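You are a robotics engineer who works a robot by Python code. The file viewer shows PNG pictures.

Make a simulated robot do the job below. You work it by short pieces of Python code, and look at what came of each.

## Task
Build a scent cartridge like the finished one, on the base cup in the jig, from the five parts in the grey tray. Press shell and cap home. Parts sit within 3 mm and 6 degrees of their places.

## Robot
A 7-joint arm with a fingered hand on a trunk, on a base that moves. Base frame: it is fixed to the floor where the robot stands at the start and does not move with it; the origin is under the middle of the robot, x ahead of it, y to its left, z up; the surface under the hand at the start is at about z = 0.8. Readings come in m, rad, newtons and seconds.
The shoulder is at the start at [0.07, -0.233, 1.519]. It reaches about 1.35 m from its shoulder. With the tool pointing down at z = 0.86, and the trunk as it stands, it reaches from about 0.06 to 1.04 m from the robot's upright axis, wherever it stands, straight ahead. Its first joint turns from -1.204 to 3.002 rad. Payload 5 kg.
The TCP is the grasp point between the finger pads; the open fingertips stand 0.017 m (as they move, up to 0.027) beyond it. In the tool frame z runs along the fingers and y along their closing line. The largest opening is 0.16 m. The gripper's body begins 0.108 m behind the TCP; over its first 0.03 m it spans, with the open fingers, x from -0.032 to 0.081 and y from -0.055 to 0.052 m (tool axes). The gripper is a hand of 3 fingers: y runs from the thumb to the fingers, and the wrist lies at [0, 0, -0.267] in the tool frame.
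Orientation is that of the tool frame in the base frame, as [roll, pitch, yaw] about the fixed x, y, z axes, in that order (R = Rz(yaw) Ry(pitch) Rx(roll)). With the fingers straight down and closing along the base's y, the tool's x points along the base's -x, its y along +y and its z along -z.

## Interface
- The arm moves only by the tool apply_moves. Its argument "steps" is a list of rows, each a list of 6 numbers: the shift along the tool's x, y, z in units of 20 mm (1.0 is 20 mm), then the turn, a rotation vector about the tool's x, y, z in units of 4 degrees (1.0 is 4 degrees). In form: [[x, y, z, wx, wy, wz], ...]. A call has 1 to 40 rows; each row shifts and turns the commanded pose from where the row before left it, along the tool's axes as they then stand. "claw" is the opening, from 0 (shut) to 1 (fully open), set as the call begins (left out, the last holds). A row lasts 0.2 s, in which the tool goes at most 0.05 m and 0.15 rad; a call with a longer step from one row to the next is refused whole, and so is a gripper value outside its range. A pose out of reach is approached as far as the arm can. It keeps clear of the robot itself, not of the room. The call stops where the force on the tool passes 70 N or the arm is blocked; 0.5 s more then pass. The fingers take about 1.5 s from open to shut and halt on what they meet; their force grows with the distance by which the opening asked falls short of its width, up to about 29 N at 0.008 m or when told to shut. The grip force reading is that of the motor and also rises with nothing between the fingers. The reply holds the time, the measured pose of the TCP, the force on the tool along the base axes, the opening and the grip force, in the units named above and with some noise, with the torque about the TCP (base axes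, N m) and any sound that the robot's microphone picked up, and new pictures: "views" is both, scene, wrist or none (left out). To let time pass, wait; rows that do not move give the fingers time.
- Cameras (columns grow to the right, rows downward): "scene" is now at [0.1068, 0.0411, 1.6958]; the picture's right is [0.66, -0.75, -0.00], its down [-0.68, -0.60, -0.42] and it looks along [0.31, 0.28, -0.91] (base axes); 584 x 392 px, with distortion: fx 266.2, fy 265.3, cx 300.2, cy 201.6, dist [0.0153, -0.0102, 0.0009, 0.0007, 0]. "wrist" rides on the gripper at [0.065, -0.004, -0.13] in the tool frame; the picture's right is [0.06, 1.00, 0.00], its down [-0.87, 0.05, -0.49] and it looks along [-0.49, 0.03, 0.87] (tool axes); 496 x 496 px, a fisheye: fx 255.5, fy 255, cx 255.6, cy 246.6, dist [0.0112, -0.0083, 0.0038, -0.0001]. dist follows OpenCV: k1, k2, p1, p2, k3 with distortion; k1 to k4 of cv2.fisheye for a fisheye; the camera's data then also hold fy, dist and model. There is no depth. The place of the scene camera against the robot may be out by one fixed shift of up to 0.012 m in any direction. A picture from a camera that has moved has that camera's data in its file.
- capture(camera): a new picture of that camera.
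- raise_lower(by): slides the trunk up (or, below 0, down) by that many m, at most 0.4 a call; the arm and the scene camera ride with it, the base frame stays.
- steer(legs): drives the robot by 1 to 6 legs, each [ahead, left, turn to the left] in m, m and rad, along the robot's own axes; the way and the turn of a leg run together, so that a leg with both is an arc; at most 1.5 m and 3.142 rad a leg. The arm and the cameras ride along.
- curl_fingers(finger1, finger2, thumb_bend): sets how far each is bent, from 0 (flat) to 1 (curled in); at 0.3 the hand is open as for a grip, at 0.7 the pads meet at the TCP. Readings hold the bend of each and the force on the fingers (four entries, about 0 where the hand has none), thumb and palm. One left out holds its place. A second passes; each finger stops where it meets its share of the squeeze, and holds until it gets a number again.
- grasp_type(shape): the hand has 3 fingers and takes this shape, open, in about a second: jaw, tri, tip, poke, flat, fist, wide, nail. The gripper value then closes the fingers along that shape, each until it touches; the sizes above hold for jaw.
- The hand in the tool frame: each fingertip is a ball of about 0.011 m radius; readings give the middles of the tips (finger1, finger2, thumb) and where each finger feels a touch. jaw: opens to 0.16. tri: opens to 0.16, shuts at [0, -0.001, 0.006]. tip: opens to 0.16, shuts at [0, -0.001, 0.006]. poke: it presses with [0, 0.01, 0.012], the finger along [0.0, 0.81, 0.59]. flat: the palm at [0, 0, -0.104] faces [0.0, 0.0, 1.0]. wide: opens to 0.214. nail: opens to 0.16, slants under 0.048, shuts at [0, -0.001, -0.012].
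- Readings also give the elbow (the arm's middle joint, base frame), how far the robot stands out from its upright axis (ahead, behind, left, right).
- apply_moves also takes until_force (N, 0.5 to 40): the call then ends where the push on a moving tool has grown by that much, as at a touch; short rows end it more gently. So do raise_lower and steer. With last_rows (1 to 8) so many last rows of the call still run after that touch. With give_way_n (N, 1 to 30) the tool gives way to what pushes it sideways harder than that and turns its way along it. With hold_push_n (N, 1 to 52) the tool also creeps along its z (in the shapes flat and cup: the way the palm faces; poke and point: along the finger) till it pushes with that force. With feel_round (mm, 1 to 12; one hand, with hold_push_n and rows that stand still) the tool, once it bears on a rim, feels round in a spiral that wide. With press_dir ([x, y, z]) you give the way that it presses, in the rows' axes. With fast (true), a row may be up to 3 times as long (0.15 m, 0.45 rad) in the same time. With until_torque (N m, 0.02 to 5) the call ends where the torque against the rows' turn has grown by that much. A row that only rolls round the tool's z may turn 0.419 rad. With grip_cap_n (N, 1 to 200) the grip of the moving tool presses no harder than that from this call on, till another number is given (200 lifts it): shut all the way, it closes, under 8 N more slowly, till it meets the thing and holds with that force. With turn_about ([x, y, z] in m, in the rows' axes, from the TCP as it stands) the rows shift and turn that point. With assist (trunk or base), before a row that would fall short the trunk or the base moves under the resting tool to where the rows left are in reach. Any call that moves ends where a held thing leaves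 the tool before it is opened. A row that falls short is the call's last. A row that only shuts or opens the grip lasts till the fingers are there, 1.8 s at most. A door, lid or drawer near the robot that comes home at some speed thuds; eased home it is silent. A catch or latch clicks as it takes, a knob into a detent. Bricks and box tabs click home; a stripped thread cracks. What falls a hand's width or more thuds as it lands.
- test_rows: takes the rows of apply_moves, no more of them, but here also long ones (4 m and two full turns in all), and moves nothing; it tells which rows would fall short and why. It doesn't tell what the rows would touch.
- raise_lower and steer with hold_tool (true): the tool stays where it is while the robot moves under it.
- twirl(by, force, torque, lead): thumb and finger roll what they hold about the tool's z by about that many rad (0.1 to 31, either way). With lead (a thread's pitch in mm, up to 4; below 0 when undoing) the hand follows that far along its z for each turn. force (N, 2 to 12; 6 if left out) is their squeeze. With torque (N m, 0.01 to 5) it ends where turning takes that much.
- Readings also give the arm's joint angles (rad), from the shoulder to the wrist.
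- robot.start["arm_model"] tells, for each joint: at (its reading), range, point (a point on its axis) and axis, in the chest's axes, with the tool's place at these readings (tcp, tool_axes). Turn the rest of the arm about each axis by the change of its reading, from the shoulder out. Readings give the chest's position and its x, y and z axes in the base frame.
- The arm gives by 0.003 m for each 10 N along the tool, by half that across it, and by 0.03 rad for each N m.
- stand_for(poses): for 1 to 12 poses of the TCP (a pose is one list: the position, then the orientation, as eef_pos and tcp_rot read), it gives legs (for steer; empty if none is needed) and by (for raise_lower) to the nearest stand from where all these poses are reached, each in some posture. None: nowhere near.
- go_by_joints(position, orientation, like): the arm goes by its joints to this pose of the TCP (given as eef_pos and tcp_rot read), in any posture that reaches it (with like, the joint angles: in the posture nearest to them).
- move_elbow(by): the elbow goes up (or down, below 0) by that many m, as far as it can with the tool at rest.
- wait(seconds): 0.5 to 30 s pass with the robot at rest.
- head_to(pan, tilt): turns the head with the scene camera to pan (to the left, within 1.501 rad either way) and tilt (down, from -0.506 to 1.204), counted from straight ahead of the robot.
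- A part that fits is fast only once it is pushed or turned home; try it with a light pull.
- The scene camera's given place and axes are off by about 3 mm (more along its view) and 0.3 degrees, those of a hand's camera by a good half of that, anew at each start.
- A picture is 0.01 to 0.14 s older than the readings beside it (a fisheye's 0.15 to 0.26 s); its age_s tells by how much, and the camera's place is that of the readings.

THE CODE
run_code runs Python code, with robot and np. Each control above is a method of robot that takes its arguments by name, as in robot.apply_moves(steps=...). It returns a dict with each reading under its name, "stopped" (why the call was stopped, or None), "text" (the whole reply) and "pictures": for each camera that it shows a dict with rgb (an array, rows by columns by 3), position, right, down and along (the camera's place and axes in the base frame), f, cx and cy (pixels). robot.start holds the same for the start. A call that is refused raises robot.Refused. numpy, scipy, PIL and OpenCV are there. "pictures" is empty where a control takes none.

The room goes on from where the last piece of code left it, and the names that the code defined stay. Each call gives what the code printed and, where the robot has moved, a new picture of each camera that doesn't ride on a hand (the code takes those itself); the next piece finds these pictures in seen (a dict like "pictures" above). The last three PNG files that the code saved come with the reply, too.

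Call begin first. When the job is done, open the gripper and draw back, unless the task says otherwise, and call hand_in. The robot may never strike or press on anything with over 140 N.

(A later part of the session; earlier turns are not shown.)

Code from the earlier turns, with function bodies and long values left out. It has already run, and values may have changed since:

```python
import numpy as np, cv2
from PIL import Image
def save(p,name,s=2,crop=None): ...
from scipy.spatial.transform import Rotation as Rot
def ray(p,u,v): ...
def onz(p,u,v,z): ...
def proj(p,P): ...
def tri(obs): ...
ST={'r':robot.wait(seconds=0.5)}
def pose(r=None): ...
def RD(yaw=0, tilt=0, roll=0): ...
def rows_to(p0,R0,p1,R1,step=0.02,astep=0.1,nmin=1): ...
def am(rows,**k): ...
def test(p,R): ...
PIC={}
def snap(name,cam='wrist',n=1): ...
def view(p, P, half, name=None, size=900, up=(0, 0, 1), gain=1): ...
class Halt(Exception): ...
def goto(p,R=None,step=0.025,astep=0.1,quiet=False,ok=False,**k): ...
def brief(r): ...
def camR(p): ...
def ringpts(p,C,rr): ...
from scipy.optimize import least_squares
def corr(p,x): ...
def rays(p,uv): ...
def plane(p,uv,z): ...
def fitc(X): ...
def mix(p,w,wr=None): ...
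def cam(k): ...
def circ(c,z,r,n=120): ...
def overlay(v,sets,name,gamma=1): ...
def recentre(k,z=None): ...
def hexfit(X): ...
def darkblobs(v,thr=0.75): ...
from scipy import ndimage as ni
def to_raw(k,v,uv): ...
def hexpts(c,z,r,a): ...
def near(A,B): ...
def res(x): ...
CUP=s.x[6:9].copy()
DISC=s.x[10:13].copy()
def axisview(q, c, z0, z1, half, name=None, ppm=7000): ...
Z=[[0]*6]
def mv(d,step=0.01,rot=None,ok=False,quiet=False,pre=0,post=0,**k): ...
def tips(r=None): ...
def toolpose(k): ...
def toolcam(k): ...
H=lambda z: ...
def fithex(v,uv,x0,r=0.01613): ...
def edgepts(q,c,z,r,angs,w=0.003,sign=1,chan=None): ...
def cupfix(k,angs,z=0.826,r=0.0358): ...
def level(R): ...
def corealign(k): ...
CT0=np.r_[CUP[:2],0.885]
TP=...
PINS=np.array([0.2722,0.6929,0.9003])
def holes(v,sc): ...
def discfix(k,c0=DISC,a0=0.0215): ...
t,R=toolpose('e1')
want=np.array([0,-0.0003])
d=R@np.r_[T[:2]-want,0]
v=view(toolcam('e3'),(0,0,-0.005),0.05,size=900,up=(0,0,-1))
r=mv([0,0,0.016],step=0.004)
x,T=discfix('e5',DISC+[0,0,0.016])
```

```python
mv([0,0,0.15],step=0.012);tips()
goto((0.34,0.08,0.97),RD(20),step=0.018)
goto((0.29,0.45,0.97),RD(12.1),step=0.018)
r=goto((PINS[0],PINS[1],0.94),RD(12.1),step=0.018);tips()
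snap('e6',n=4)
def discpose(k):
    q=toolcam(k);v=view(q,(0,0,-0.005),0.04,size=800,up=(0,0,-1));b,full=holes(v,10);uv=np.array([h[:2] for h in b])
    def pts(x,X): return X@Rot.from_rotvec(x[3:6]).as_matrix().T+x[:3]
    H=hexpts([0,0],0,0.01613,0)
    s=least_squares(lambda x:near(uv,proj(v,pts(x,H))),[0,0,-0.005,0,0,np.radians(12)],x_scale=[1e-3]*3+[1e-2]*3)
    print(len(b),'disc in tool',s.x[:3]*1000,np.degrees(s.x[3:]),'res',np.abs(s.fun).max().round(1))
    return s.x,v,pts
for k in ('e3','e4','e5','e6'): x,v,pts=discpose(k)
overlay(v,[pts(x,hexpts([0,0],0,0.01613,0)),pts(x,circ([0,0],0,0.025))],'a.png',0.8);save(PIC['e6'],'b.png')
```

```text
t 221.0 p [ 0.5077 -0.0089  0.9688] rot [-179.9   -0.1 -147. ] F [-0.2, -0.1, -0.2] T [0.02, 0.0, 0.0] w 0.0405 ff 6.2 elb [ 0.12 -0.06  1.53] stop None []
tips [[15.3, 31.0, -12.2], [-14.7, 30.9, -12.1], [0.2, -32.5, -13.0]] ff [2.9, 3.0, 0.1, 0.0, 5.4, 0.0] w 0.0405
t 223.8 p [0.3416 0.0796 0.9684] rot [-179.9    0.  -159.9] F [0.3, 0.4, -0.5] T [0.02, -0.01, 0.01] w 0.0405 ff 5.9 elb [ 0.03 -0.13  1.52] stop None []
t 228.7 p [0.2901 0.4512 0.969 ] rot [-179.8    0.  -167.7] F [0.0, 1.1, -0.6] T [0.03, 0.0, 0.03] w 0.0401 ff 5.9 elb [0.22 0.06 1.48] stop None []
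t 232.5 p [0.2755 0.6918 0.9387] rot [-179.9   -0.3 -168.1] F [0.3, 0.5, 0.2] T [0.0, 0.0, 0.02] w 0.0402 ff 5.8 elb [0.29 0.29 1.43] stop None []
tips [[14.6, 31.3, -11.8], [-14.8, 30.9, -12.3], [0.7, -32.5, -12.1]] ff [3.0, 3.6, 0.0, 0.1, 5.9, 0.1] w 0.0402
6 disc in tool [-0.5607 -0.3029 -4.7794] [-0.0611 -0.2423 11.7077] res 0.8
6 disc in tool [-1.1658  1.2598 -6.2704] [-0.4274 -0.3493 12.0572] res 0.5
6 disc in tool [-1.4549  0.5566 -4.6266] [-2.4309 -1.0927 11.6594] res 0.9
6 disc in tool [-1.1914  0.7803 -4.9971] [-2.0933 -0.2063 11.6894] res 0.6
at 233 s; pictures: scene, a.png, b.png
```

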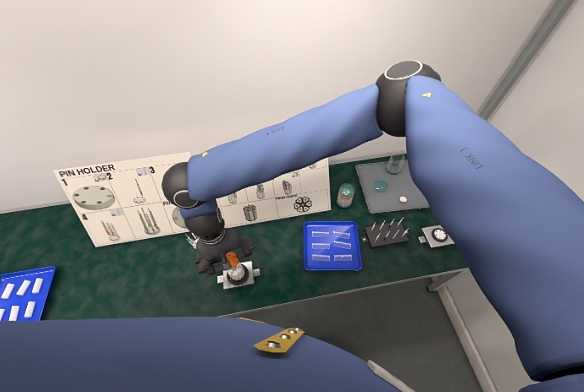

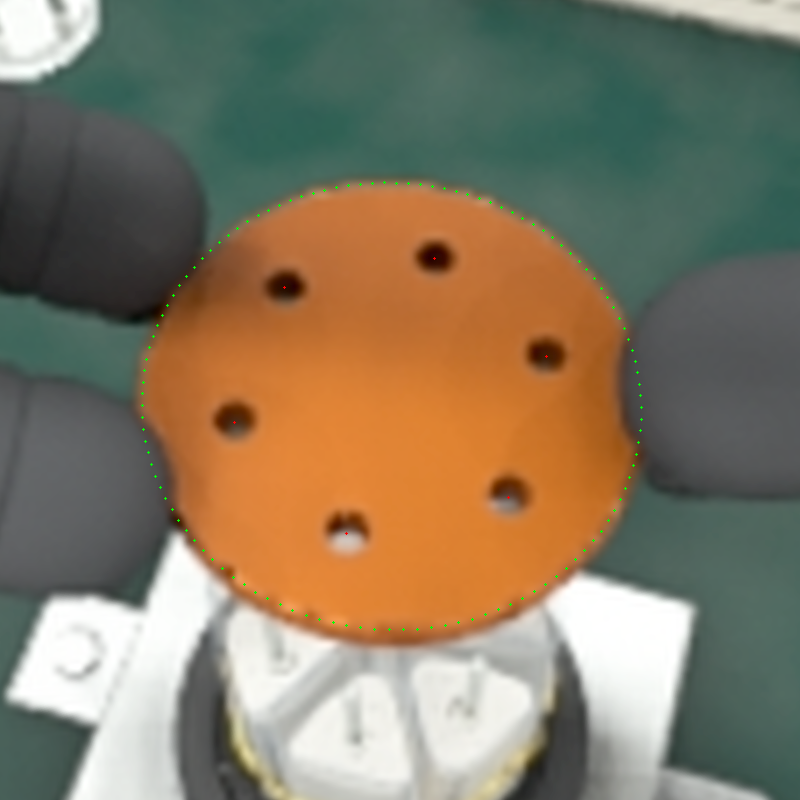

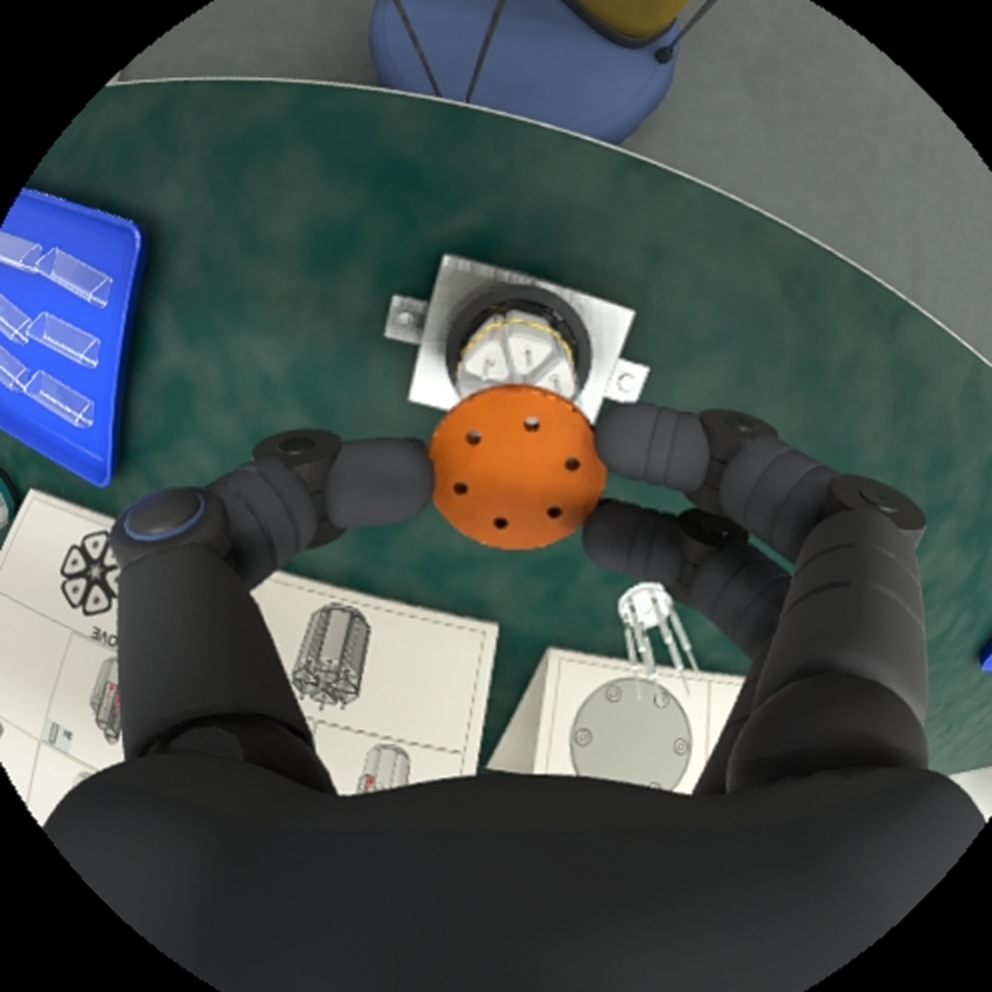

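```python
def yawof(k):
    R=toolpose(k)[1];return np.degrees(np.arctan2(-R[1,0],-R[0,0]))
def ringfix(k,span=85):
    return cupfix(k,180+yawof(k)+np.arange(-span,span+1,3))
OFF=[]
for k,uv in TP.items():
    v=view(cam(k),CT0,0.04,size=700);x,e=fithex(v,uv,[*CUP[:2],0.901,0.0]);c=ringfix(k);OFF.append(x[:2]/1000-c[0]);print(k,c,OFF[-1]*1000)
POFF=np.mean(OFF[:3],0)
def discalign(k,zb):
    x,v,pts=discpose(k);t,R=toolpose(k);c=ringfix(k);pin=c[0]+POFF
    Rd=R@Rot.from_rotvec(x[3:]).as_matrix();ang=(np.degrees(np.arctan2(Rd[1,0],Rd[0,0]))+30)%60-30
    rot=level(Rd)+[0,0,-ang];cen=t+R@x[:3]
    d=np.r_[pin,zb]-cen;print('ring',c,'disc top',cen,'d',d*1000,'rot',rot);return d,rot
d,rot=discalign('e6',0.9003+0.0055+0.005)
mv(d,rot=rot,step=0.005,until_force=2)
snap('e7',n=4);d,rot=discalign('e7',0.9003+0.0055+0.002)
view(toolcam('e7'),(0,0,0.01),0.05,'a.png',up=(0,0,-1));
```

```text
d0 (array([0.2708, 0.6937]), array([0.2703, 0.6935, 0.0354]), 51) [ 1.2731 -0.4429]
d1 (array([0.2704, 0.694 ]), array([0.27  , 0.6938, 0.0354]), 47) [ 1.0703 -0.3173]
d2 (array([0.2708, 0.6947]), array([0.2705, 0.6949, 0.0355]), 57) [ 1.49   -2.2095]
d3 (array([0.2705, 0.6912]), array([0.27  , 0.6907, 0.0352]), 57) [2.5462 1.2161]
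6 disc in tool [-1.1914  0.7803 -4.9971] [-2.0933 -0.2063 11.6894] res 0.6
ring (array([0.2709, 0.6936]), array([0.2712, 0.6936, 0.036 ]), 43) disc top [0.2762 0.6932 0.944 ] d [ -4.0176  -0.5268 -33.1905] rot [-1.9407 -0.23   -0.1911]
t 234.9 p [0.2688 0.6926 0.9056] rot [-178.1   -0.2 -168.2] F [-0.5, 0.4, -0.7] T [-0.02, -0.04, 0.0] w 0.0402 ff 5.8 elb [0.28 0.29 1.38] stop None []
6 disc in tool [-1.2175  0.7701 -4.9058] [-1.7996 -0.0564 11.7832] res 0.6
ring (array([0.2695, 0.6939]), array([0.2692, 0.6939, 0.0356]), 47) disc top [0.27   0.6937 0.9111] d [ 0.7273 -0.782  -3.2605] rot [ 0.1038  0.0852 -0.0506]
at 235 s; pictures: scene, a.png
```

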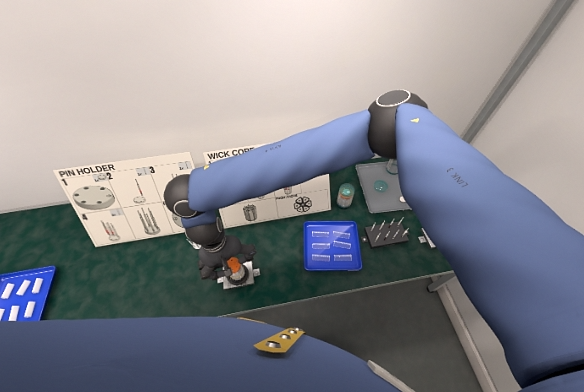

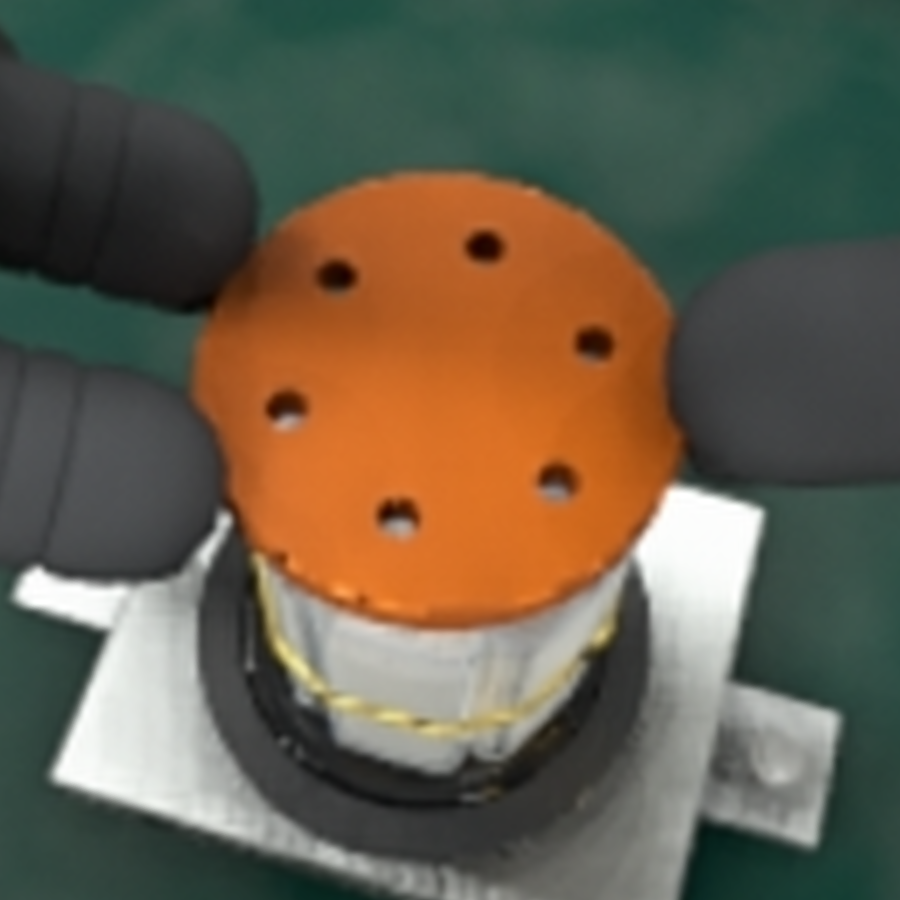

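```python
POFF=np.array([0.0014,-0.00093])
d,rot=discalign('e7',0.9003+0.0055+0.002)
mv(d,step=0.002,until_force=2,post=1)
for i in range(3):
    snap('e8',n=3);d,rot=discalign('e8',0.9003+0.0055+0.002)
    if np.hypot(*d[:2])<0.00035:break
    mv([d[0]*0.9,d[1]*0.9,0],post=1)
r=mv([0,0,-0.007],step=0.0005,until_force=1.5,ok=True)
snap('e9',n=3);d,rot=discalign('e9',0.9);print(ST['r']['mean force']);tips()
view(toolcam('e9'),(0,0,0.0),0.04,'a.png',up=(0,0,-1));
```

```text
6 disc in tool [-1.2175  0.7701 -4.9058] [-1.7996 -0.0564 11.7832] res 0.6
ring (array([0.2695, 0.6939]), array([0.2692, 0.6939, 0.0356]), 47) disc top [0.27   0.6937 0.9111] d [ 0.8495 -0.7221 -3.2605] rot [ 0.1038  0.0852 -0.0506]
t 236.3 p [0.2709 0.6911 0.9042] rot [-178.2   -0.2 -168.2] F [1.0, 1.4, -0.6] T [0.07, 0.01, -0.01] w 0.0402 ff 6.0 elb [0.29 0.29 1.38] stop None []
6 disc in tool [-1.1788  0.7648 -4.9618] [-1.8641  0.0072 11.7315] res 0.4
ring (array([0.2698, 0.6937]), array([0.2701, 0.6937, 0.036 ]), 46) disc top [0.2717 0.6924 0.9088] d [-0.4538  0.4053 -0.9512] rot [-0.0581 -0.0271 -0.0938]
t 237.3 p [0.2705 0.6915 0.9036] rot [-178.2   -0.2 -168.2] F [0.2, -0.4, -0.5] T [0.01, 0.0, -0.02] w 0.0402 ff 6.0 elb [0.28 0.3  1.38] stop None []
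6 disc in tool [-1.2478  0.7737 -4.8112] [-1.6452 -0.1705 11.7684] res 0.4
ring (array([0.2704, 0.6935]), array([0.2707, 0.6935, 0.0361]), 48) disc top [0.2715 0.6926 0.9084] d [ 0.2067 -0.019  -0.5709] rot [ 0.1432  0.1827 -0.0503]
t 241.0 p [0.2713 0.6918 0.8957] rot [-178.2   -0.2 -168.2] F [-0.2, 0.0, -1.4] T [0.0, 0.01, 0.02] w 0.0402 ff 5.7 elb [0.28 0.3  1.37] stop None []
6 disc in tool [-1.2371  0.7889 -4.7338] [-1.8364  0.1767 11.7797] res 0.5
ring (array([0.2704, 0.6938]), array([0.27  , 0.6937, 0.0355]), 49) disc top [0.2723 0.6928 0.9006] d [-0.4998  0.047  -0.6428] rot [-0.0075 -0.1724 -0.0472]
[0.09, 0.17, 0.27]
tips [[14.6, 31.3, -11.8], [-14.8, 30.9, -12.3], [0.7, -32.5, -12.1]] ff [3.0, 3.6, 0.0, 0.1, 5.8, 0.1] w 0.0402
at 242 s; pictures: scene, a.png
```

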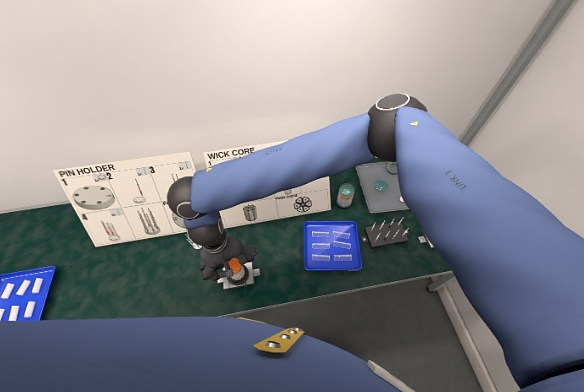

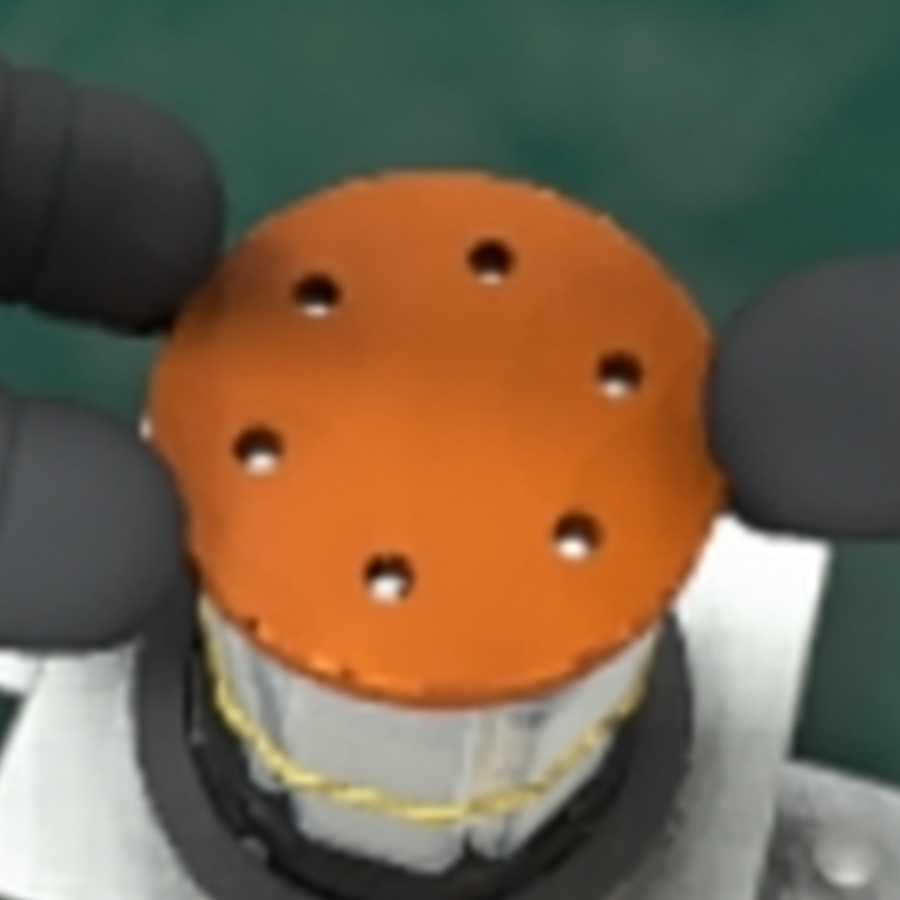

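```python
r=mv([0,0.0003,-0.008],step=0.0005,until_force=1.5,ok=True)
snap('e10',n=3);d,rot=discalign('e10',0.9);print(ST['r']['mean force']);tips();print(ST['r'].get('touch'))
view(toolcam('e10'),(0,0,0.0),0.04,'a.png',up=(0,0,-1));
```

```text
t 245.4 p [0.2701 0.6914 0.8907] rot [-178.1   -0.2 -168.2] F [-0.2, 0.3, -0.3] T [-0.01, 0.0, 0.01] w 0.0403 ff 5.8 elb [0.28 0.3  1.37] stop stopped in row 17: the force on the tool changed by as much as was asked; the commanded pose now lies on the row's line, as far along as the tool got []
6 disc in tool [-1.1352  1.1204 -6.7936] [-3.1394 -0.5277 11.2   ] res 1.6
ring (array([0.27  , 0.6935]), array([0.2698, 0.6935, 0.0356]), 44) disc top [0.2715 0.6922 0.8968] d [-0.0778  0.3166  3.1766] rot [-1.2984  0.3955 -0.6427]
[-0.07, -0.08, 0.47]
tips [[15.3, 30.5, -10.8], [-14.7, 31.2, -11.7], [0.7, -32.5, -12.1]] ff [3.3, 3.6, 0.0, 0.0, 6.5, 0.1] w 0.0403
[[0.0092, 0.0249, -0.0017], [-0.0099, 0.0251, -0.0035], [-0.0008, -0.0248, -0.0021]]
at 246 s; pictures: scene, a.png
```

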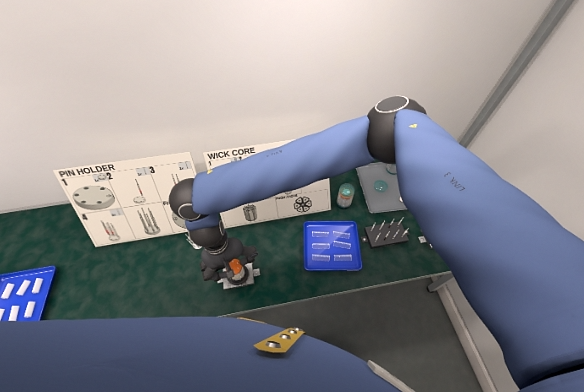

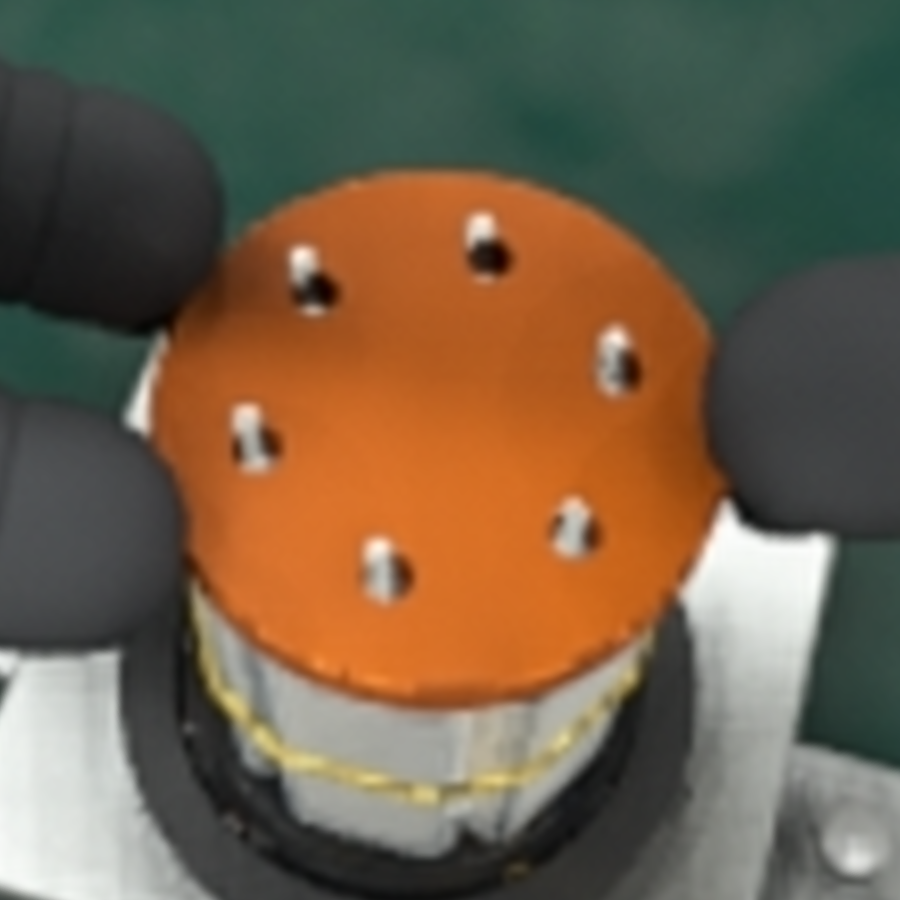

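```python
mv([-0.0002,0.001,0.0002],step=0.0003,post=2);print(ST['r'].get('mean force'))
r=am(Z*5,claw=0.31);brief(r);tips()
snap('e11',n=3)
mv([0,0,0.03],step=0.005)
goto((0.272,0.693,0.93),RD(-45));snap('e12',n=3)
goto((0.272,0.693,0.93),RD(60));snap('e13',n=3)
def discedge(k,c,z,r=0.025):
    q=cam(k);E=edgepts(q,c,z,r,np.arange(0,360,4),w=0.003,sign=-1,chan=lambda im:im[...,0]-im[...,2]);E=E[E[:,3]>0.8];return fitc(E),len(E)
ims=[]
for k in ('e11','e12','e13'):
    c=ringfix(k);e=discedge(k,PINS,0.896);print(k,yawof(k),c[0],e,(e[0][:2]-c[0])*1000)
    ims.append(view(cam(k),np.r_[PINS[:2],0.88],0.045,size=520)['rgb'])
Image.fromarray(np.hstack(ims)).save('a.png')
```

```text
t 247.2 p [0.2693 0.6922 0.8897] rot [-178.2   -0.2 -168.2] F [-0.4, 0.6, 0.7] T [-0.05, -0.01, 0.0] w 0.0403 ff 6.7 elb [0.28 0.29 1.37] stop None []
[0.24, -0.32, 0.28]
t 249.0 p [0.2693 0.6922 0.8896] rot [-178.2   -0.2 -168.2] F [-0.6, 0.3, -0.1] T [0.03, -0.05, 0.04] w 0.0491 ff 0.2 elb [0.28 0.29 1.37] stop None []
tips [[15.4, 34.7, -11.0], [-14.5, 35.0, -10.4], [0.4, -37.4, -12.4]] ff [0.0, 0.1, 0.0, 0.0, 0.0, 0.1] w 0.0491
t 251.2 p [0.2706 0.6927 0.9198] rot [-178.2   -0.2 -168.2] F [-0.2, -0.6, -0.5] T [-0.01, 0.02, -0.02] w 0.0491 ff 0.0 elb [0.29 0.29 1.39] stop None []
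t 253.6 p [0.2723 0.6933 0.9299] rot [-179.6    0.1  135.1] F [0.9, 0.3, 0.1] T [-0.03, -0.02, 0.01] w 0.0491 ff 0.0 elb [0.3  0.29 1.41] stop None []
t 258.3 p [0.2725 0.6934 0.9294] rot [ 179.9   -0.2 -120. ] F [-0.3, -1.0, 1.0] T [-0.01, 0.01, -0.01] w 0.0491 ff 0.0 elb [0.3  0.29 1.42] stop None []
e11 11.838160237720261 [0.2701 0.694 ] (array([0.2699, 0.6928, 0.0251]), 90) [-0.1207 -1.2131]
e12 -44.85586365671872 [0.2709 0.695 ] (array([0.2708, 0.6934, 0.0254]), 90) [-0.1286 -1.5804]
e13 59.857027897157536 [0.2717 0.6936] (array([0.2714, 0.6923, 0.0252]), 90) [-0.377  -1.2596]
at 259 s; pictures: scene, a.png
```

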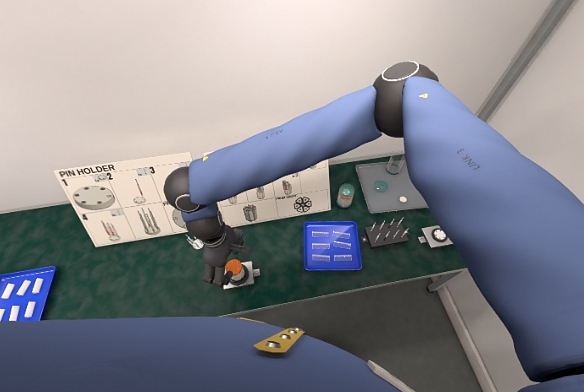

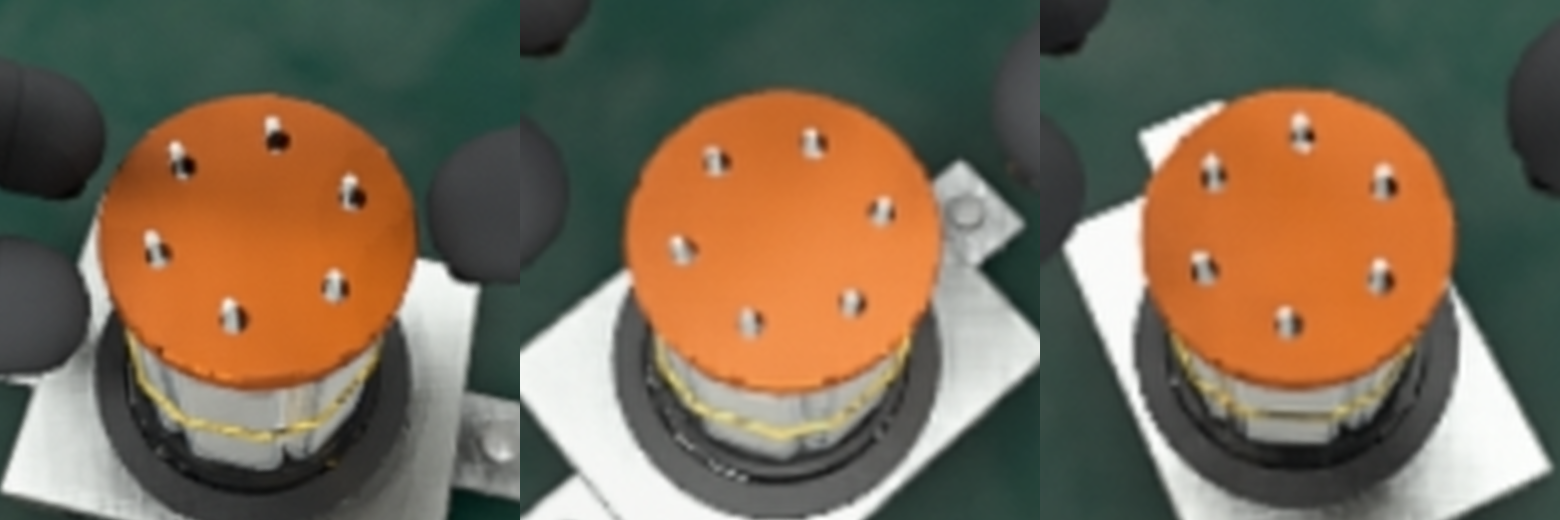

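```python
def padfix(k,c,z,r=0.0137,chan=None):
    q=cam(k);c=np.array(c[:2])
    for i in range(2):
        E=edgepts(q,c,z,r,np.arange(0,360,5),w=0.005-0.002*i,sign=-1,chan=chan);E=E[E[:,3]>1.0];f=fitc(E);c=f[:2]
    return f
for k in ('e1','e2','e3','c2','g3','t3'): print(k,[padfix(k,(0.448,0.014),z)*1000 for z in (0.808,0.81)])
goto((0.28,0.68,0.98),RD(10,0))
goto((0.31,0.35,0.99),RD(0,0))
goto((0.40,0.05,0.97),RD(0,0))
am(Z*3,claw=0.225);tips()
goto((0.448,0.014,0.93),RD(0,0))
goto((0.448,0.014,0.83),RD(0,0),step=0.012)
snap('p1',n=3);f=padfix('p1',(0.448,0.014),0.809);t,R=toolpose('p1');print(f,R.T@(np.r_[f[:2],0.809]-t)*1000);save(PIC['p1'],'a.png')
```

```text
e1 [array([449.769 ,  14.0847,  13.5299]), array([449.9133,  13.2942,  13.3556])]
e2 [array([448.682 ,  14.4125,  13.4561]), array([448.8155,  13.5093,  13.2607])]
e3 [array([449.5159,  15.8362,  13.6718]), array([449.664 ,  14.8542,  13.4622])]
c2 [array([450.3618,  15.4858,  13.6726]), array([451.7681,  15.5346,  13.523 ])]
g3 [array([449.9315,  14.8498,  13.6718]), array([450.7771,  15.1056,  13.5587])]
t3 [array([450.4351,  14.1448,  13.7023]), array([450.2694,  14.8995,  13.608 ])]
t 261.1 p [0.2794 0.6776 0.9817] rot [-179.9    0.2 -169.9] F [-0.9, -0.3, -0.1] T [0.01, -0.01, 0.01] w 0.0491 ff 0.0 elb [0.3  0.28 1.47] stop None []
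t 264.4 p [0.3076 0.3475 0.9881] rot [179.6   0.3 179.6] F [0.2, -0.1, -1.3] T [0.05, 0.02, -0.02] w 0.0491 ff 0.1 elb [ 0.17 -0.02  1.51] stop None []
t 268.0 p [0.3985 0.0523 0.9727] rot [-179.8   -0.1 -179.9] F [-0.1, -0.9, -0.1] T [0.0, 0.0, 0.01] w 0.0491 ff 0.1 elb [ 0.06 -0.11  1.54] stop None []
tips [[15.0, 27.4, -12.4], [-14.9, 28.7, -12.0], [-0.1, -29.8, -13.3]] ff [0.1, 0.1, 0.0, 0.0, 0.1, 0.0] w 0.0354
t 270.9 p [0.45   0.0152 0.9296] rot [-179.9   -0.2 -179.9] F [0.8, 0.0, 0.3] T [-0.02, 0.0, 0.04] w 0.0356 ff 0.0 elb [ 0.09 -0.08  1.5 ] stop None []
t 273.3 p [0.4469 0.0134 0.8288] rot [ 180.    -0.3 -179.9] F [-0.1, -0.7, -0.4] T [0.02, -0.01, 0.0] w 0.0356 ff 0.0 elb [ 0.1  -0.07  1.43] stop None []
[0.449  0.0133 0.0136] [-1.9249  0.208  19.6632]
at 274 s; pictures: scene, a.png
```

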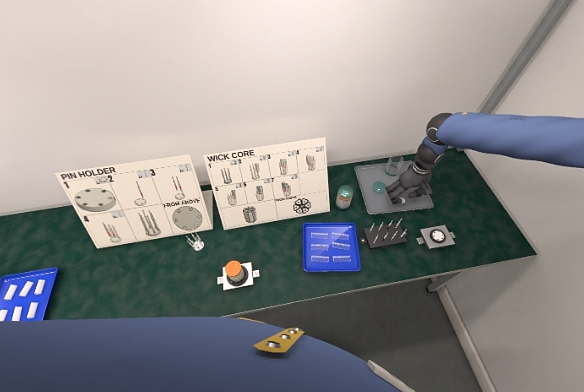

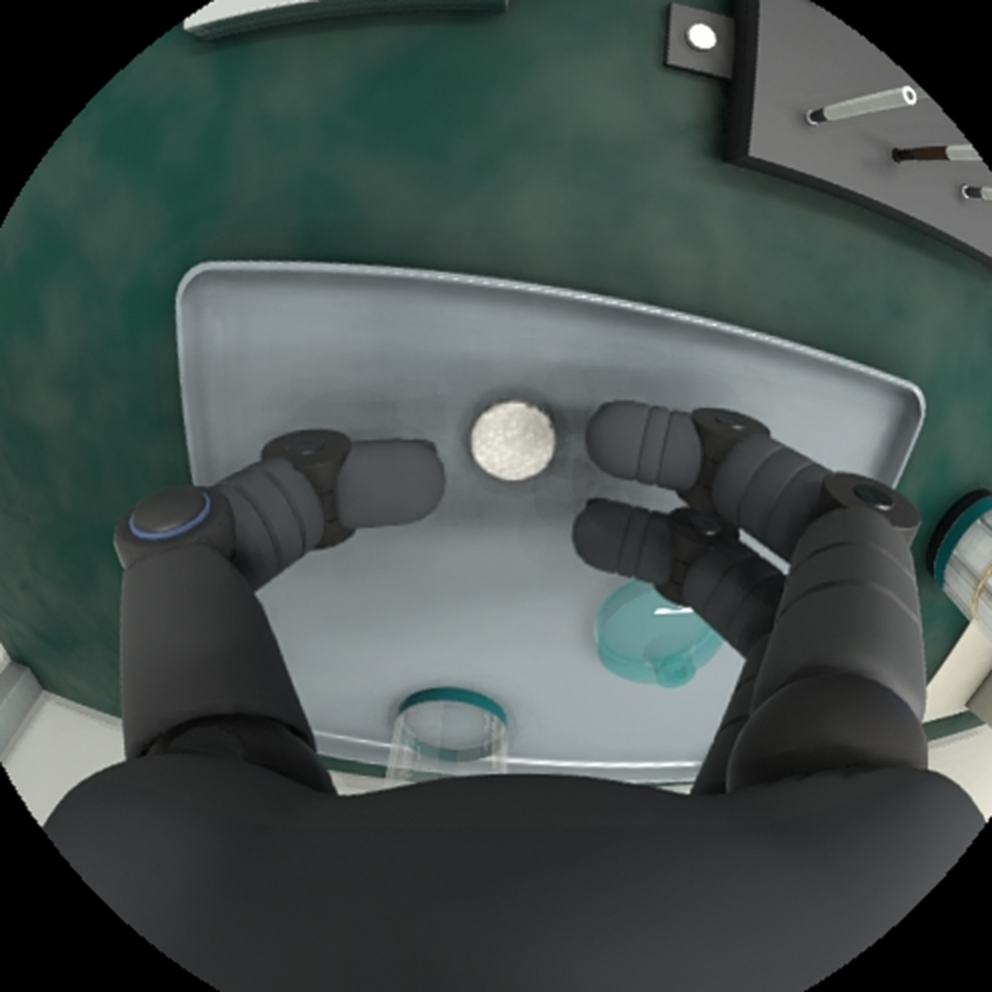

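```python
T=R.T@(np.r_[f[:2],0.809]-t);d=R@np.r_[T[:2]-[-0.001,0.002],0];d[2]=0.814-t[2]
mv(d,step=0.004,until_force=3)
snap('p2',n=2);f=padfix('p2',f,0.809);t,R=toolpose('p2');T=R.T@(np.r_[f[:2],0.809]-t);print(T*1000)
d=R@np.r_[T[:2]-[-0.001,0.002],0];d[2]=0
if np.linalg.norm(d)>0.0006: mv(d)
r=mv([0,0,-0.014],step=0.001,until_force=2.5,ok=True)
r=am(Z*4,hold_push_n=3);brief(r);tips()
r=am(Z*7,claw=0.0,grip_cap_n=5,hold_push_n=3);brief(r);tips();print(r.get('touch'))
snap('p3',n=2)
r=mv([0,0,0.016],step=0.004);tips();print(r.get('touch'))
snap('p4',n=3)
Image.fromarray(np.hstack([overlay(view(toolcam(k),(0,0,-0.005),0.04,size=750,up=(0,0,-1)),[],None,0.8) for k in('p3','p4')])).save('a.png')
```

```text
t 275.1 p [0.4477 0.012  0.8127] rot [ 180.    -0.3 -179.9] F [0.1, 0.6, 0.4] T [-0.03, 0.0, 0.04] w 0.0356 ff 0.0 elb [ 0.1  -0.06  1.42] stop None []
[-0.5938  2.1484  3.4657]
t 278.7 p [0.4478 0.0118 0.8035] rot [ 180.    -0.2 -179.9] F [0.2, 0.5, -0.5] T [-0.02, 0.0, -0.01] w 0.0353 ff 0.0 elb [ 0.1  -0.06  1.41] stop stopped in row 13: the force on the tool changed by as much as was asked; the commanded pose now lies on the row's line, as far along as the tool got []
t 279.7 p [0.449  0.0123 0.8027] rot [ 179.9   -0.2 -179.8] F [0.4, 0.5, 4.4] T [0.05, -0.01, -0.03] w 0.0359 ff 0.0 elb [ 0.11 -0.06  1.41] stop None []
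tips [[15.0, 27.4, -12.4], [-14.8, 27.7, -11.8], [-0.1, -29.8, -13.3]] ff [0.5, 2.4, 0.0, 0.1, 0.5, 0.0] w 0.0359
t 281.4 p [0.4487 0.0122 0.8024] rot [ 180.    -0.3 -179.9] F [-0.2, -0.6, 1.4] T [0.01, 0.0, -0.01] w 0.0155 ff 4.9 elb [ 0.11 -0.06  1.41] stop None []
tips [[15.1, 16.5, -11.8], [-15.3, 16.8, -12.3], [0.7, -21.4, -14.4]] ff [2.6, 2.9, 0.0, 0.0, 3.6, 0.0] w 0.0155
[[0.0093, 0.0112, -0.0059], [-0.0096, 0.0124, -0.006], [0.0001, -0.013, -0.0068]]
t 283.2 p [0.4479 0.0121 0.8198] rot [ 180.    -0.2 -179.9] F [-0.2, -0.1, -0.2] T [0.01, 0.05, 0.03] w 0.0143 ff 4.9 elb [ 0.1  -0.06  1.42] stop None []
tips [[15.5, 15.6, -12.2], [-14.8, 15.8, -12.3], [0.5, -21.1, -13.0]] ff [2.3, 2.4, 0.1, 0.1, 3.3, 0.0] w 0.0143
[[0.0085, 0.0101, -0.0064], [-0.0087, 0.0099, -0.0063], [-0.0012, -0.0125, -0.0014]]
at 284 s; pictures: scene, a.png
```

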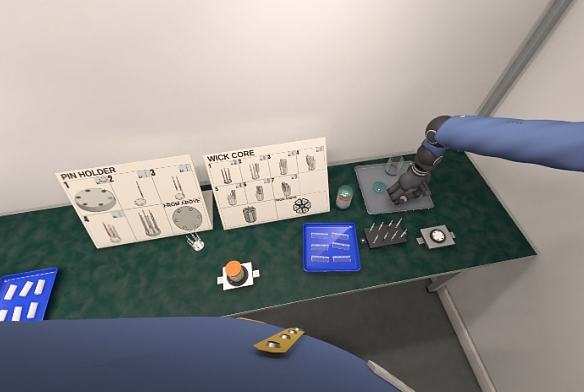

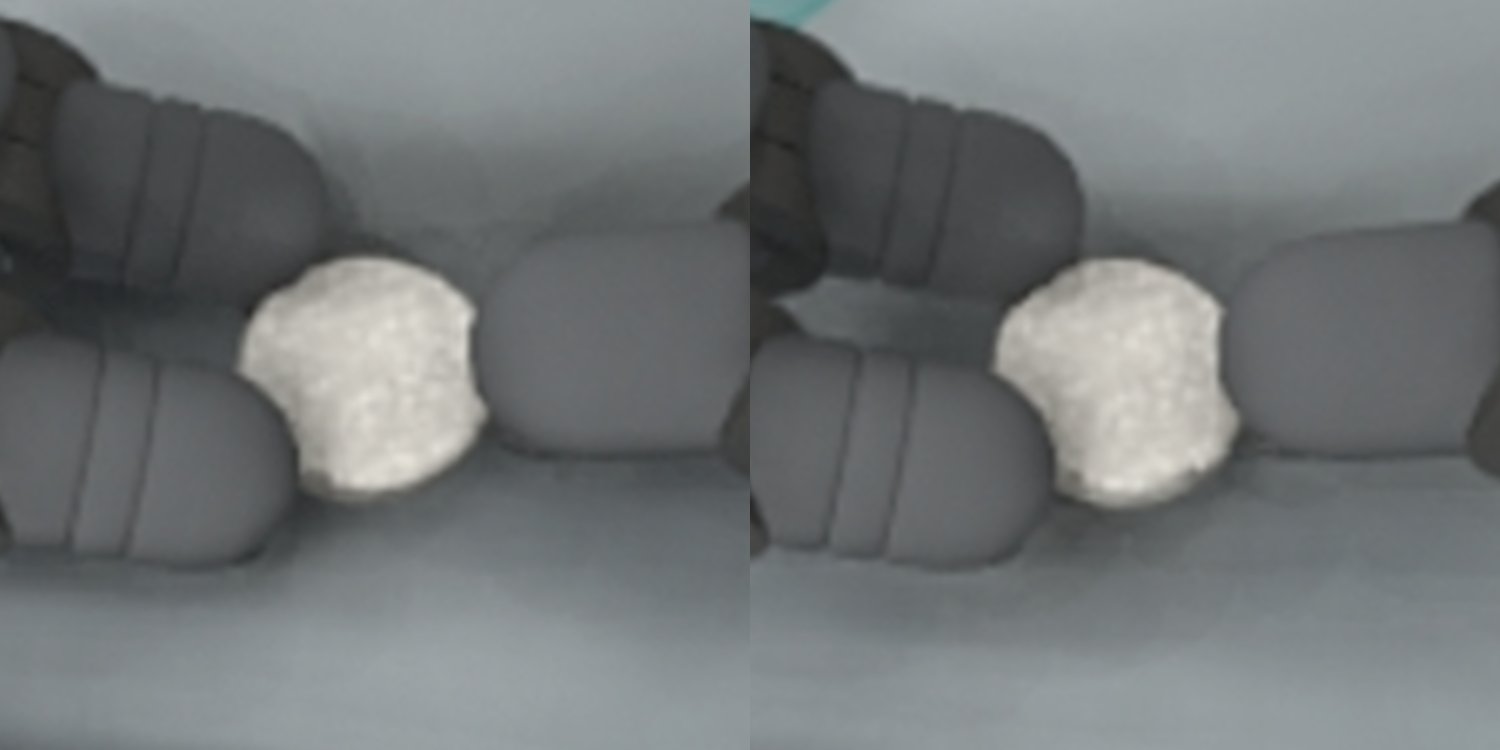

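```python
mv([0,0,0.15],step=0.012);tips()
goto((0.34,0.08,0.97),RD(0),step=0.018)
goto((0.29,0.45,0.97),RD(0),step=0.018)
r=goto((0.271,0.6925,0.92),RD(0),step=0.015);tips()
def padintool(k,z=-0.005):
    q=toolcam(k);c=np.array([0,0.0005]);angs=np.r_[np.arange(-45,12,4),np.arange(150,216,4),np.arange(85,105,4)]
    E=edgepts(q,c,z,0.0135,angs,w=0.003,sign=-1,chan=lambda im:im[...,2]);E=E[E[:,3]>1.0]
    s=least_squares(lambda c:np.hypot(E[:,0]-c[0],E[:,1]-c[1])-0.0135,c,loss='soft_l1',f_scale=2e-4,x_scale=1e-3)
    return np.r_[s.x,z],fitc(E),E
snap('p5',n=3);pt,f,E=padintool('p5');print(pt,f)
v=view(toolcam('p5'),(0,0,0.005),0.045,size=900,up=(0,0,-1));overlay(v,[circ(pt,pt[2],0.0135,60),E[:,:3]],'a.png');
```

```text
t 286.8 p [0.446  0.0096 0.9687] rot [ 180.    -0.2 -179.9] F [-0.7, 0.8, -0.4] T [0.0, -0.04, -0.01] w 0.0143 ff 5.3 elb [ 0.08 -0.1   1.51] stop None []
tips [[15.5, 15.6, -12.2], [-14.8, 15.8, -12.3], [0.5, -21.1, -13.0]] ff [2.3, 2.4, 0.0, 0.0, 3.1, 0.0] w 0.0143
t 288.8 p [0.3416 0.0827 0.9688] rot [-180.    -0.1 -180. ] F [-0.4, -0.3, 0.2] T [-0.01, -0.02, 0.01] w 0.0135 ff 4.9 elb [ 0.03 -0.13  1.51] stop None []
t 293.5 p [0.2914 0.4498 0.971 ] rot [ 180.    -0.3 -179.9] F [-0.5, 0.0, -0.9] T [0.02, 0.01, 0.0] w 0.0135 ff 5.1 elb [0.22 0.06 1.48] stop None []
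t 297.9 p [0.2716 0.6918 0.9198] rot [-179.9    0.2  179.8] F [0.4, -0.9, 0.1] T [0.0, -0.01, 0.0] w 0.0128 ff 4.3 elb [0.3  0.29 1.41] stop None []
tips [[15.1, 16.4, -10.6], [-15.2, 16.8, -10.9], [0.5, -21.1, -13.0]] ff [3.6, 3.5, 0.0, 0.0, 4.3, 0.0] w 0.0128
[ 0.0001  0.0002 -0.005 ] [0.0005 0.0002 0.0143]
at 298 s; pictures: scene, a.png
```

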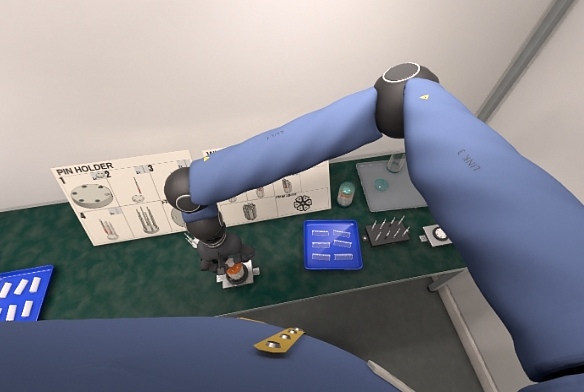

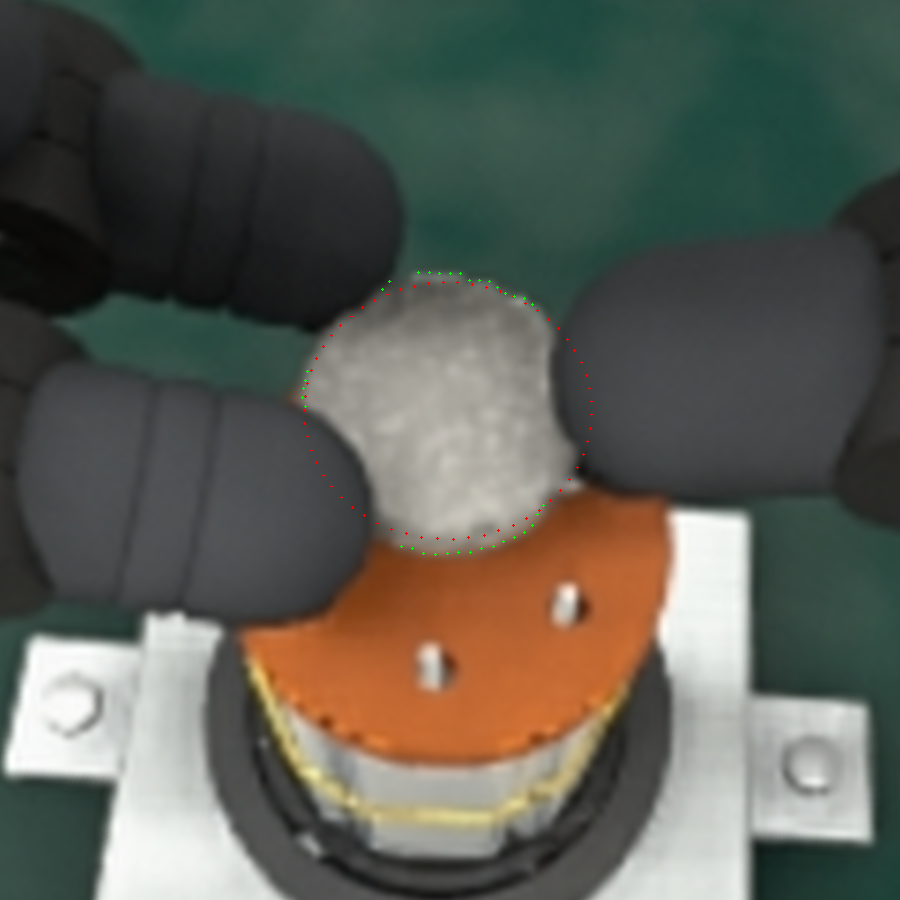

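```python
t,R=toolpose('p5');q=cam('p5')
def v2w(v,t,R,u,w,z):
    d=R@ray(v,u,w);o=t+R@v['position'];return o+d*(z-o[2])/d[2]
a=v2w(v,t,R,430,652,0.9003);b=v2w(v,t,R,566,592,0.9003)
ca=a[:2]+[0.01613,0];cb_=b[:2]+0.01613*np.array([.5,.866]);c=ringfix('p5')[0];print(ca,cb_,c,c+POFF)
pt=np.array([-0.0003,0.0003,-0.005]);PO=np.array([0.0008,-0.0008])
d=np.r_[c+PO,0.9085]-(t+R@pt);print(d)
mv(d,step=0.003,until_force=1.5)
for i in range(2):
    snap('p6',n=2);t,R=toolpose('p6');c=ringfix('p6')[0];d=np.r_[c+PO,0.9085]-(t+R@pt);print(d,padintool('p6')[0])
    if np.hypot(*d[:2])<0.0004:break
    mv([d[0]*.9,d[1]*.9,0])
r=mv([0,0,-0.009],step=0.0005,until_force=1.0,ok=True);tips();print(r.get('touch'))
snap('p7',n=3);t,R=toolpose('p7');print(t,ringfix('p7')[0]+PO-(t+R@pt)[:2],ST['r']['mean force'])
Image.fromarray(np.hstack([overlay(view(toolcam(k),(0,0,-0.003),0.035,size=750,up=(0,0,-1)),[],None,0.8) for k in('p6','p7')])).save('a.png')
```

```text
[0.2714 0.6927] [0.2709 0.6928] [0.2702 0.6934] [0.2716 0.6924]
[-0.001   0.0005 -0.0164]
t 300.0 p [0.2713 0.6935 0.9044] rot [-179.9    0.2  179.8] F [0.8, 0.5, -0.4] T [0.01, 0.0, 0.03] w 0.0128 ff 5.4 elb [0.29 0.29 1.4 ] stop None []
[-0.     -0.0009 -0.0006] [ 0.0002  0.     -0.005 ]
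t 300.9 p [0.271  0.6929 0.9046] rot [-180.     0.2  179.8] F [-0.2, 1.1, -1.0] T [0.02, -0.01, 0.01] w 0.0128 ff 5.0 elb [0.29 0.29 1.4 ] stop None []
[ 0.0001  0.0002 -0.0009] [ 0.0001  0.     -0.005 ]
t 304.3 p [0.27   0.6927 0.9001] rot [-180.     0.2  179.8] F [-0.1, 0.9, 0.2] T [0.02, 0.0, 0.01] w 0.0126 ff 5.5 elb [0.29 0.29 1.4 ] stop stopped in row 12: the force on the tool changed by as much as was asked; the commanded pose now lies on the row's line, as far along as the tool got []
tips [[15.3, 15.2, -12.7], [-14.8, 15.5, -10.9], [0.5, -21.1, -13.0]] ff [3.8, 4.2, 0.0, 0.0, 3.9, 0.0] w 0.0126
[[0.0096, 0.0101, -0.0054], [-0.0091, 0.0115, -0.0051], [-0.0011, -0.0128, -0.0022]]
[0.2704 0.693  0.8996] [0.0002 0.0001] [0.15, 0.26, 0.5]
at 305 s; pictures: scene, a.png
```

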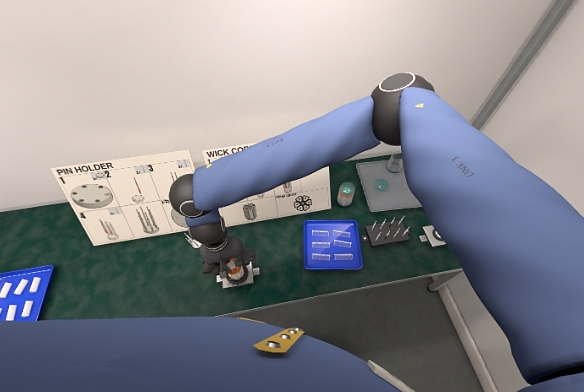

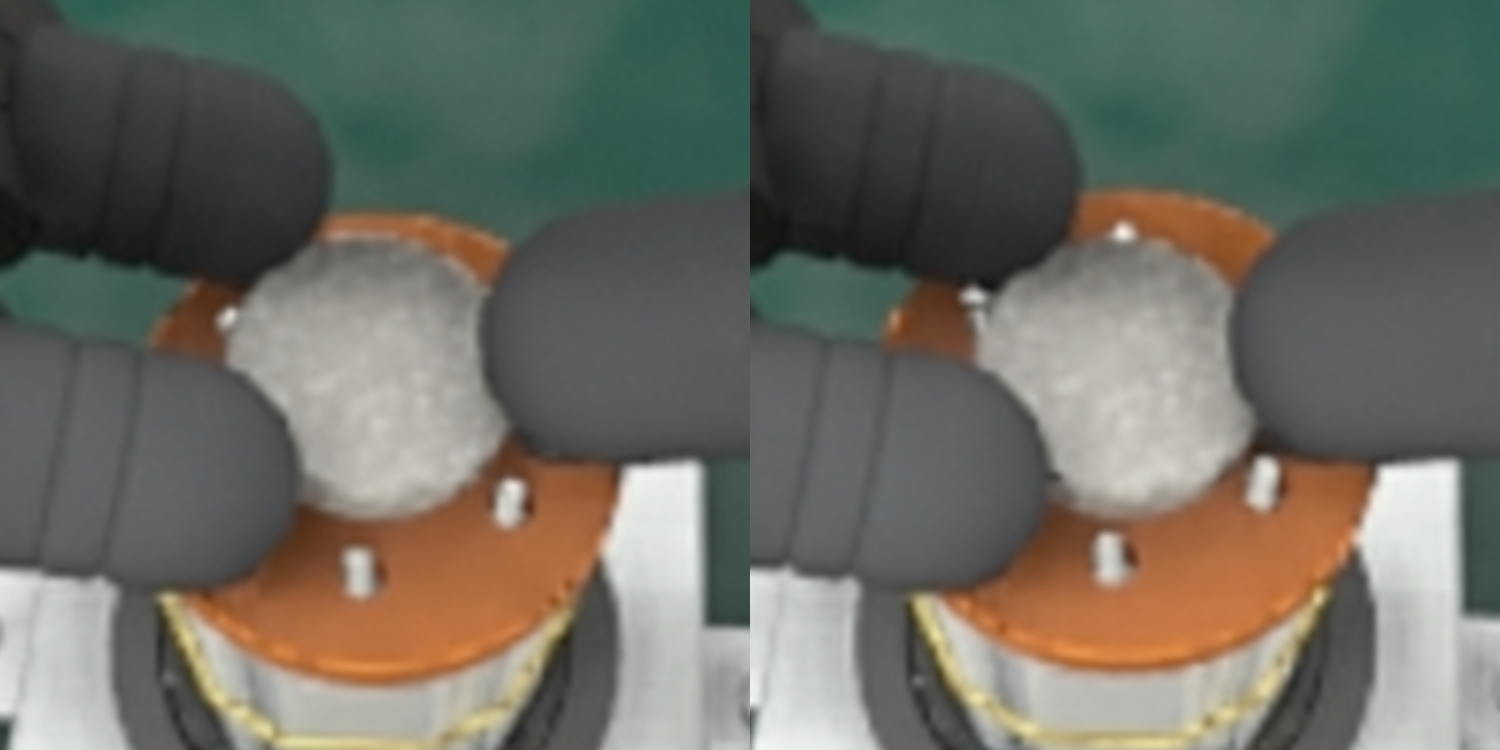

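```python
mv([0,0,0.0002])
r=am(Z*4,claw=0.14);brief(r);tips()
snap('p8',n=2)
r=am(Z*3,claw=0.2);brief(r);tips()
mv([0,0,0.02],step=0.004)
snap('p9',n=3)
Image.fromarray(np.hstack([overlay(view(cam(k),(0.271,0.693,0.897),0.035,size=750),[],None,0.8) for k in('p8','p9')])).save('a.png')
```

```text
t 305.1 p [0.27   0.6928 0.9001] rot [-180.     0.2  179.8] F [0.4, -0.2, 0.3] T [0.0, -0.01, 0.0] w 0.0126 ff 4.9 elb [0.29 0.29 1.4 ] stop None []
t 306.7 p [0.27   0.6927 0.9   ] rot [-180.     0.2  179.8] F [-0.1, -0.6, 2.0] T [0.02, 0.04, 0.02] w 0.0222 ff 0.1 elb [0.29 0.29 1.4 ] stop None []
tips [[15.0, 21.8, -12.9], [-15.5, 20.4, -10.8], [0.3, -24.9, -12.9]] ff [2.2, 2.3, 0.0, 0.0, 0.0, 0.0] w 0.0222
t 308.7 p [0.27   0.6928 0.9003] rot [-180.     0.2  179.8] F [0.3, 0.7, 0.5] T [-0.02, -0.01, 0.01] w 0.0328 ff 0.0 elb [0.29 0.29 1.4 ] stop None []
tips [[14.7, 27.0, -11.2], [-14.8, 26.4, -11.9], [-0.1, -28.3, -12.9]] ff [0.1, 0.1, 0.0, 0.0, 0.1, 0.1] w 0.0328
t 310.3 p [0.2717 0.6926 0.9199] rot [-180.     0.2  179.8] F [0.4, 0.3, -0.4] T [0.01, 0.0, -0.02] w 0.0326 ff 0.1 elb [0.3  0.29 1.41] stop None []
at 311 s; pictures: scene, a.png
```

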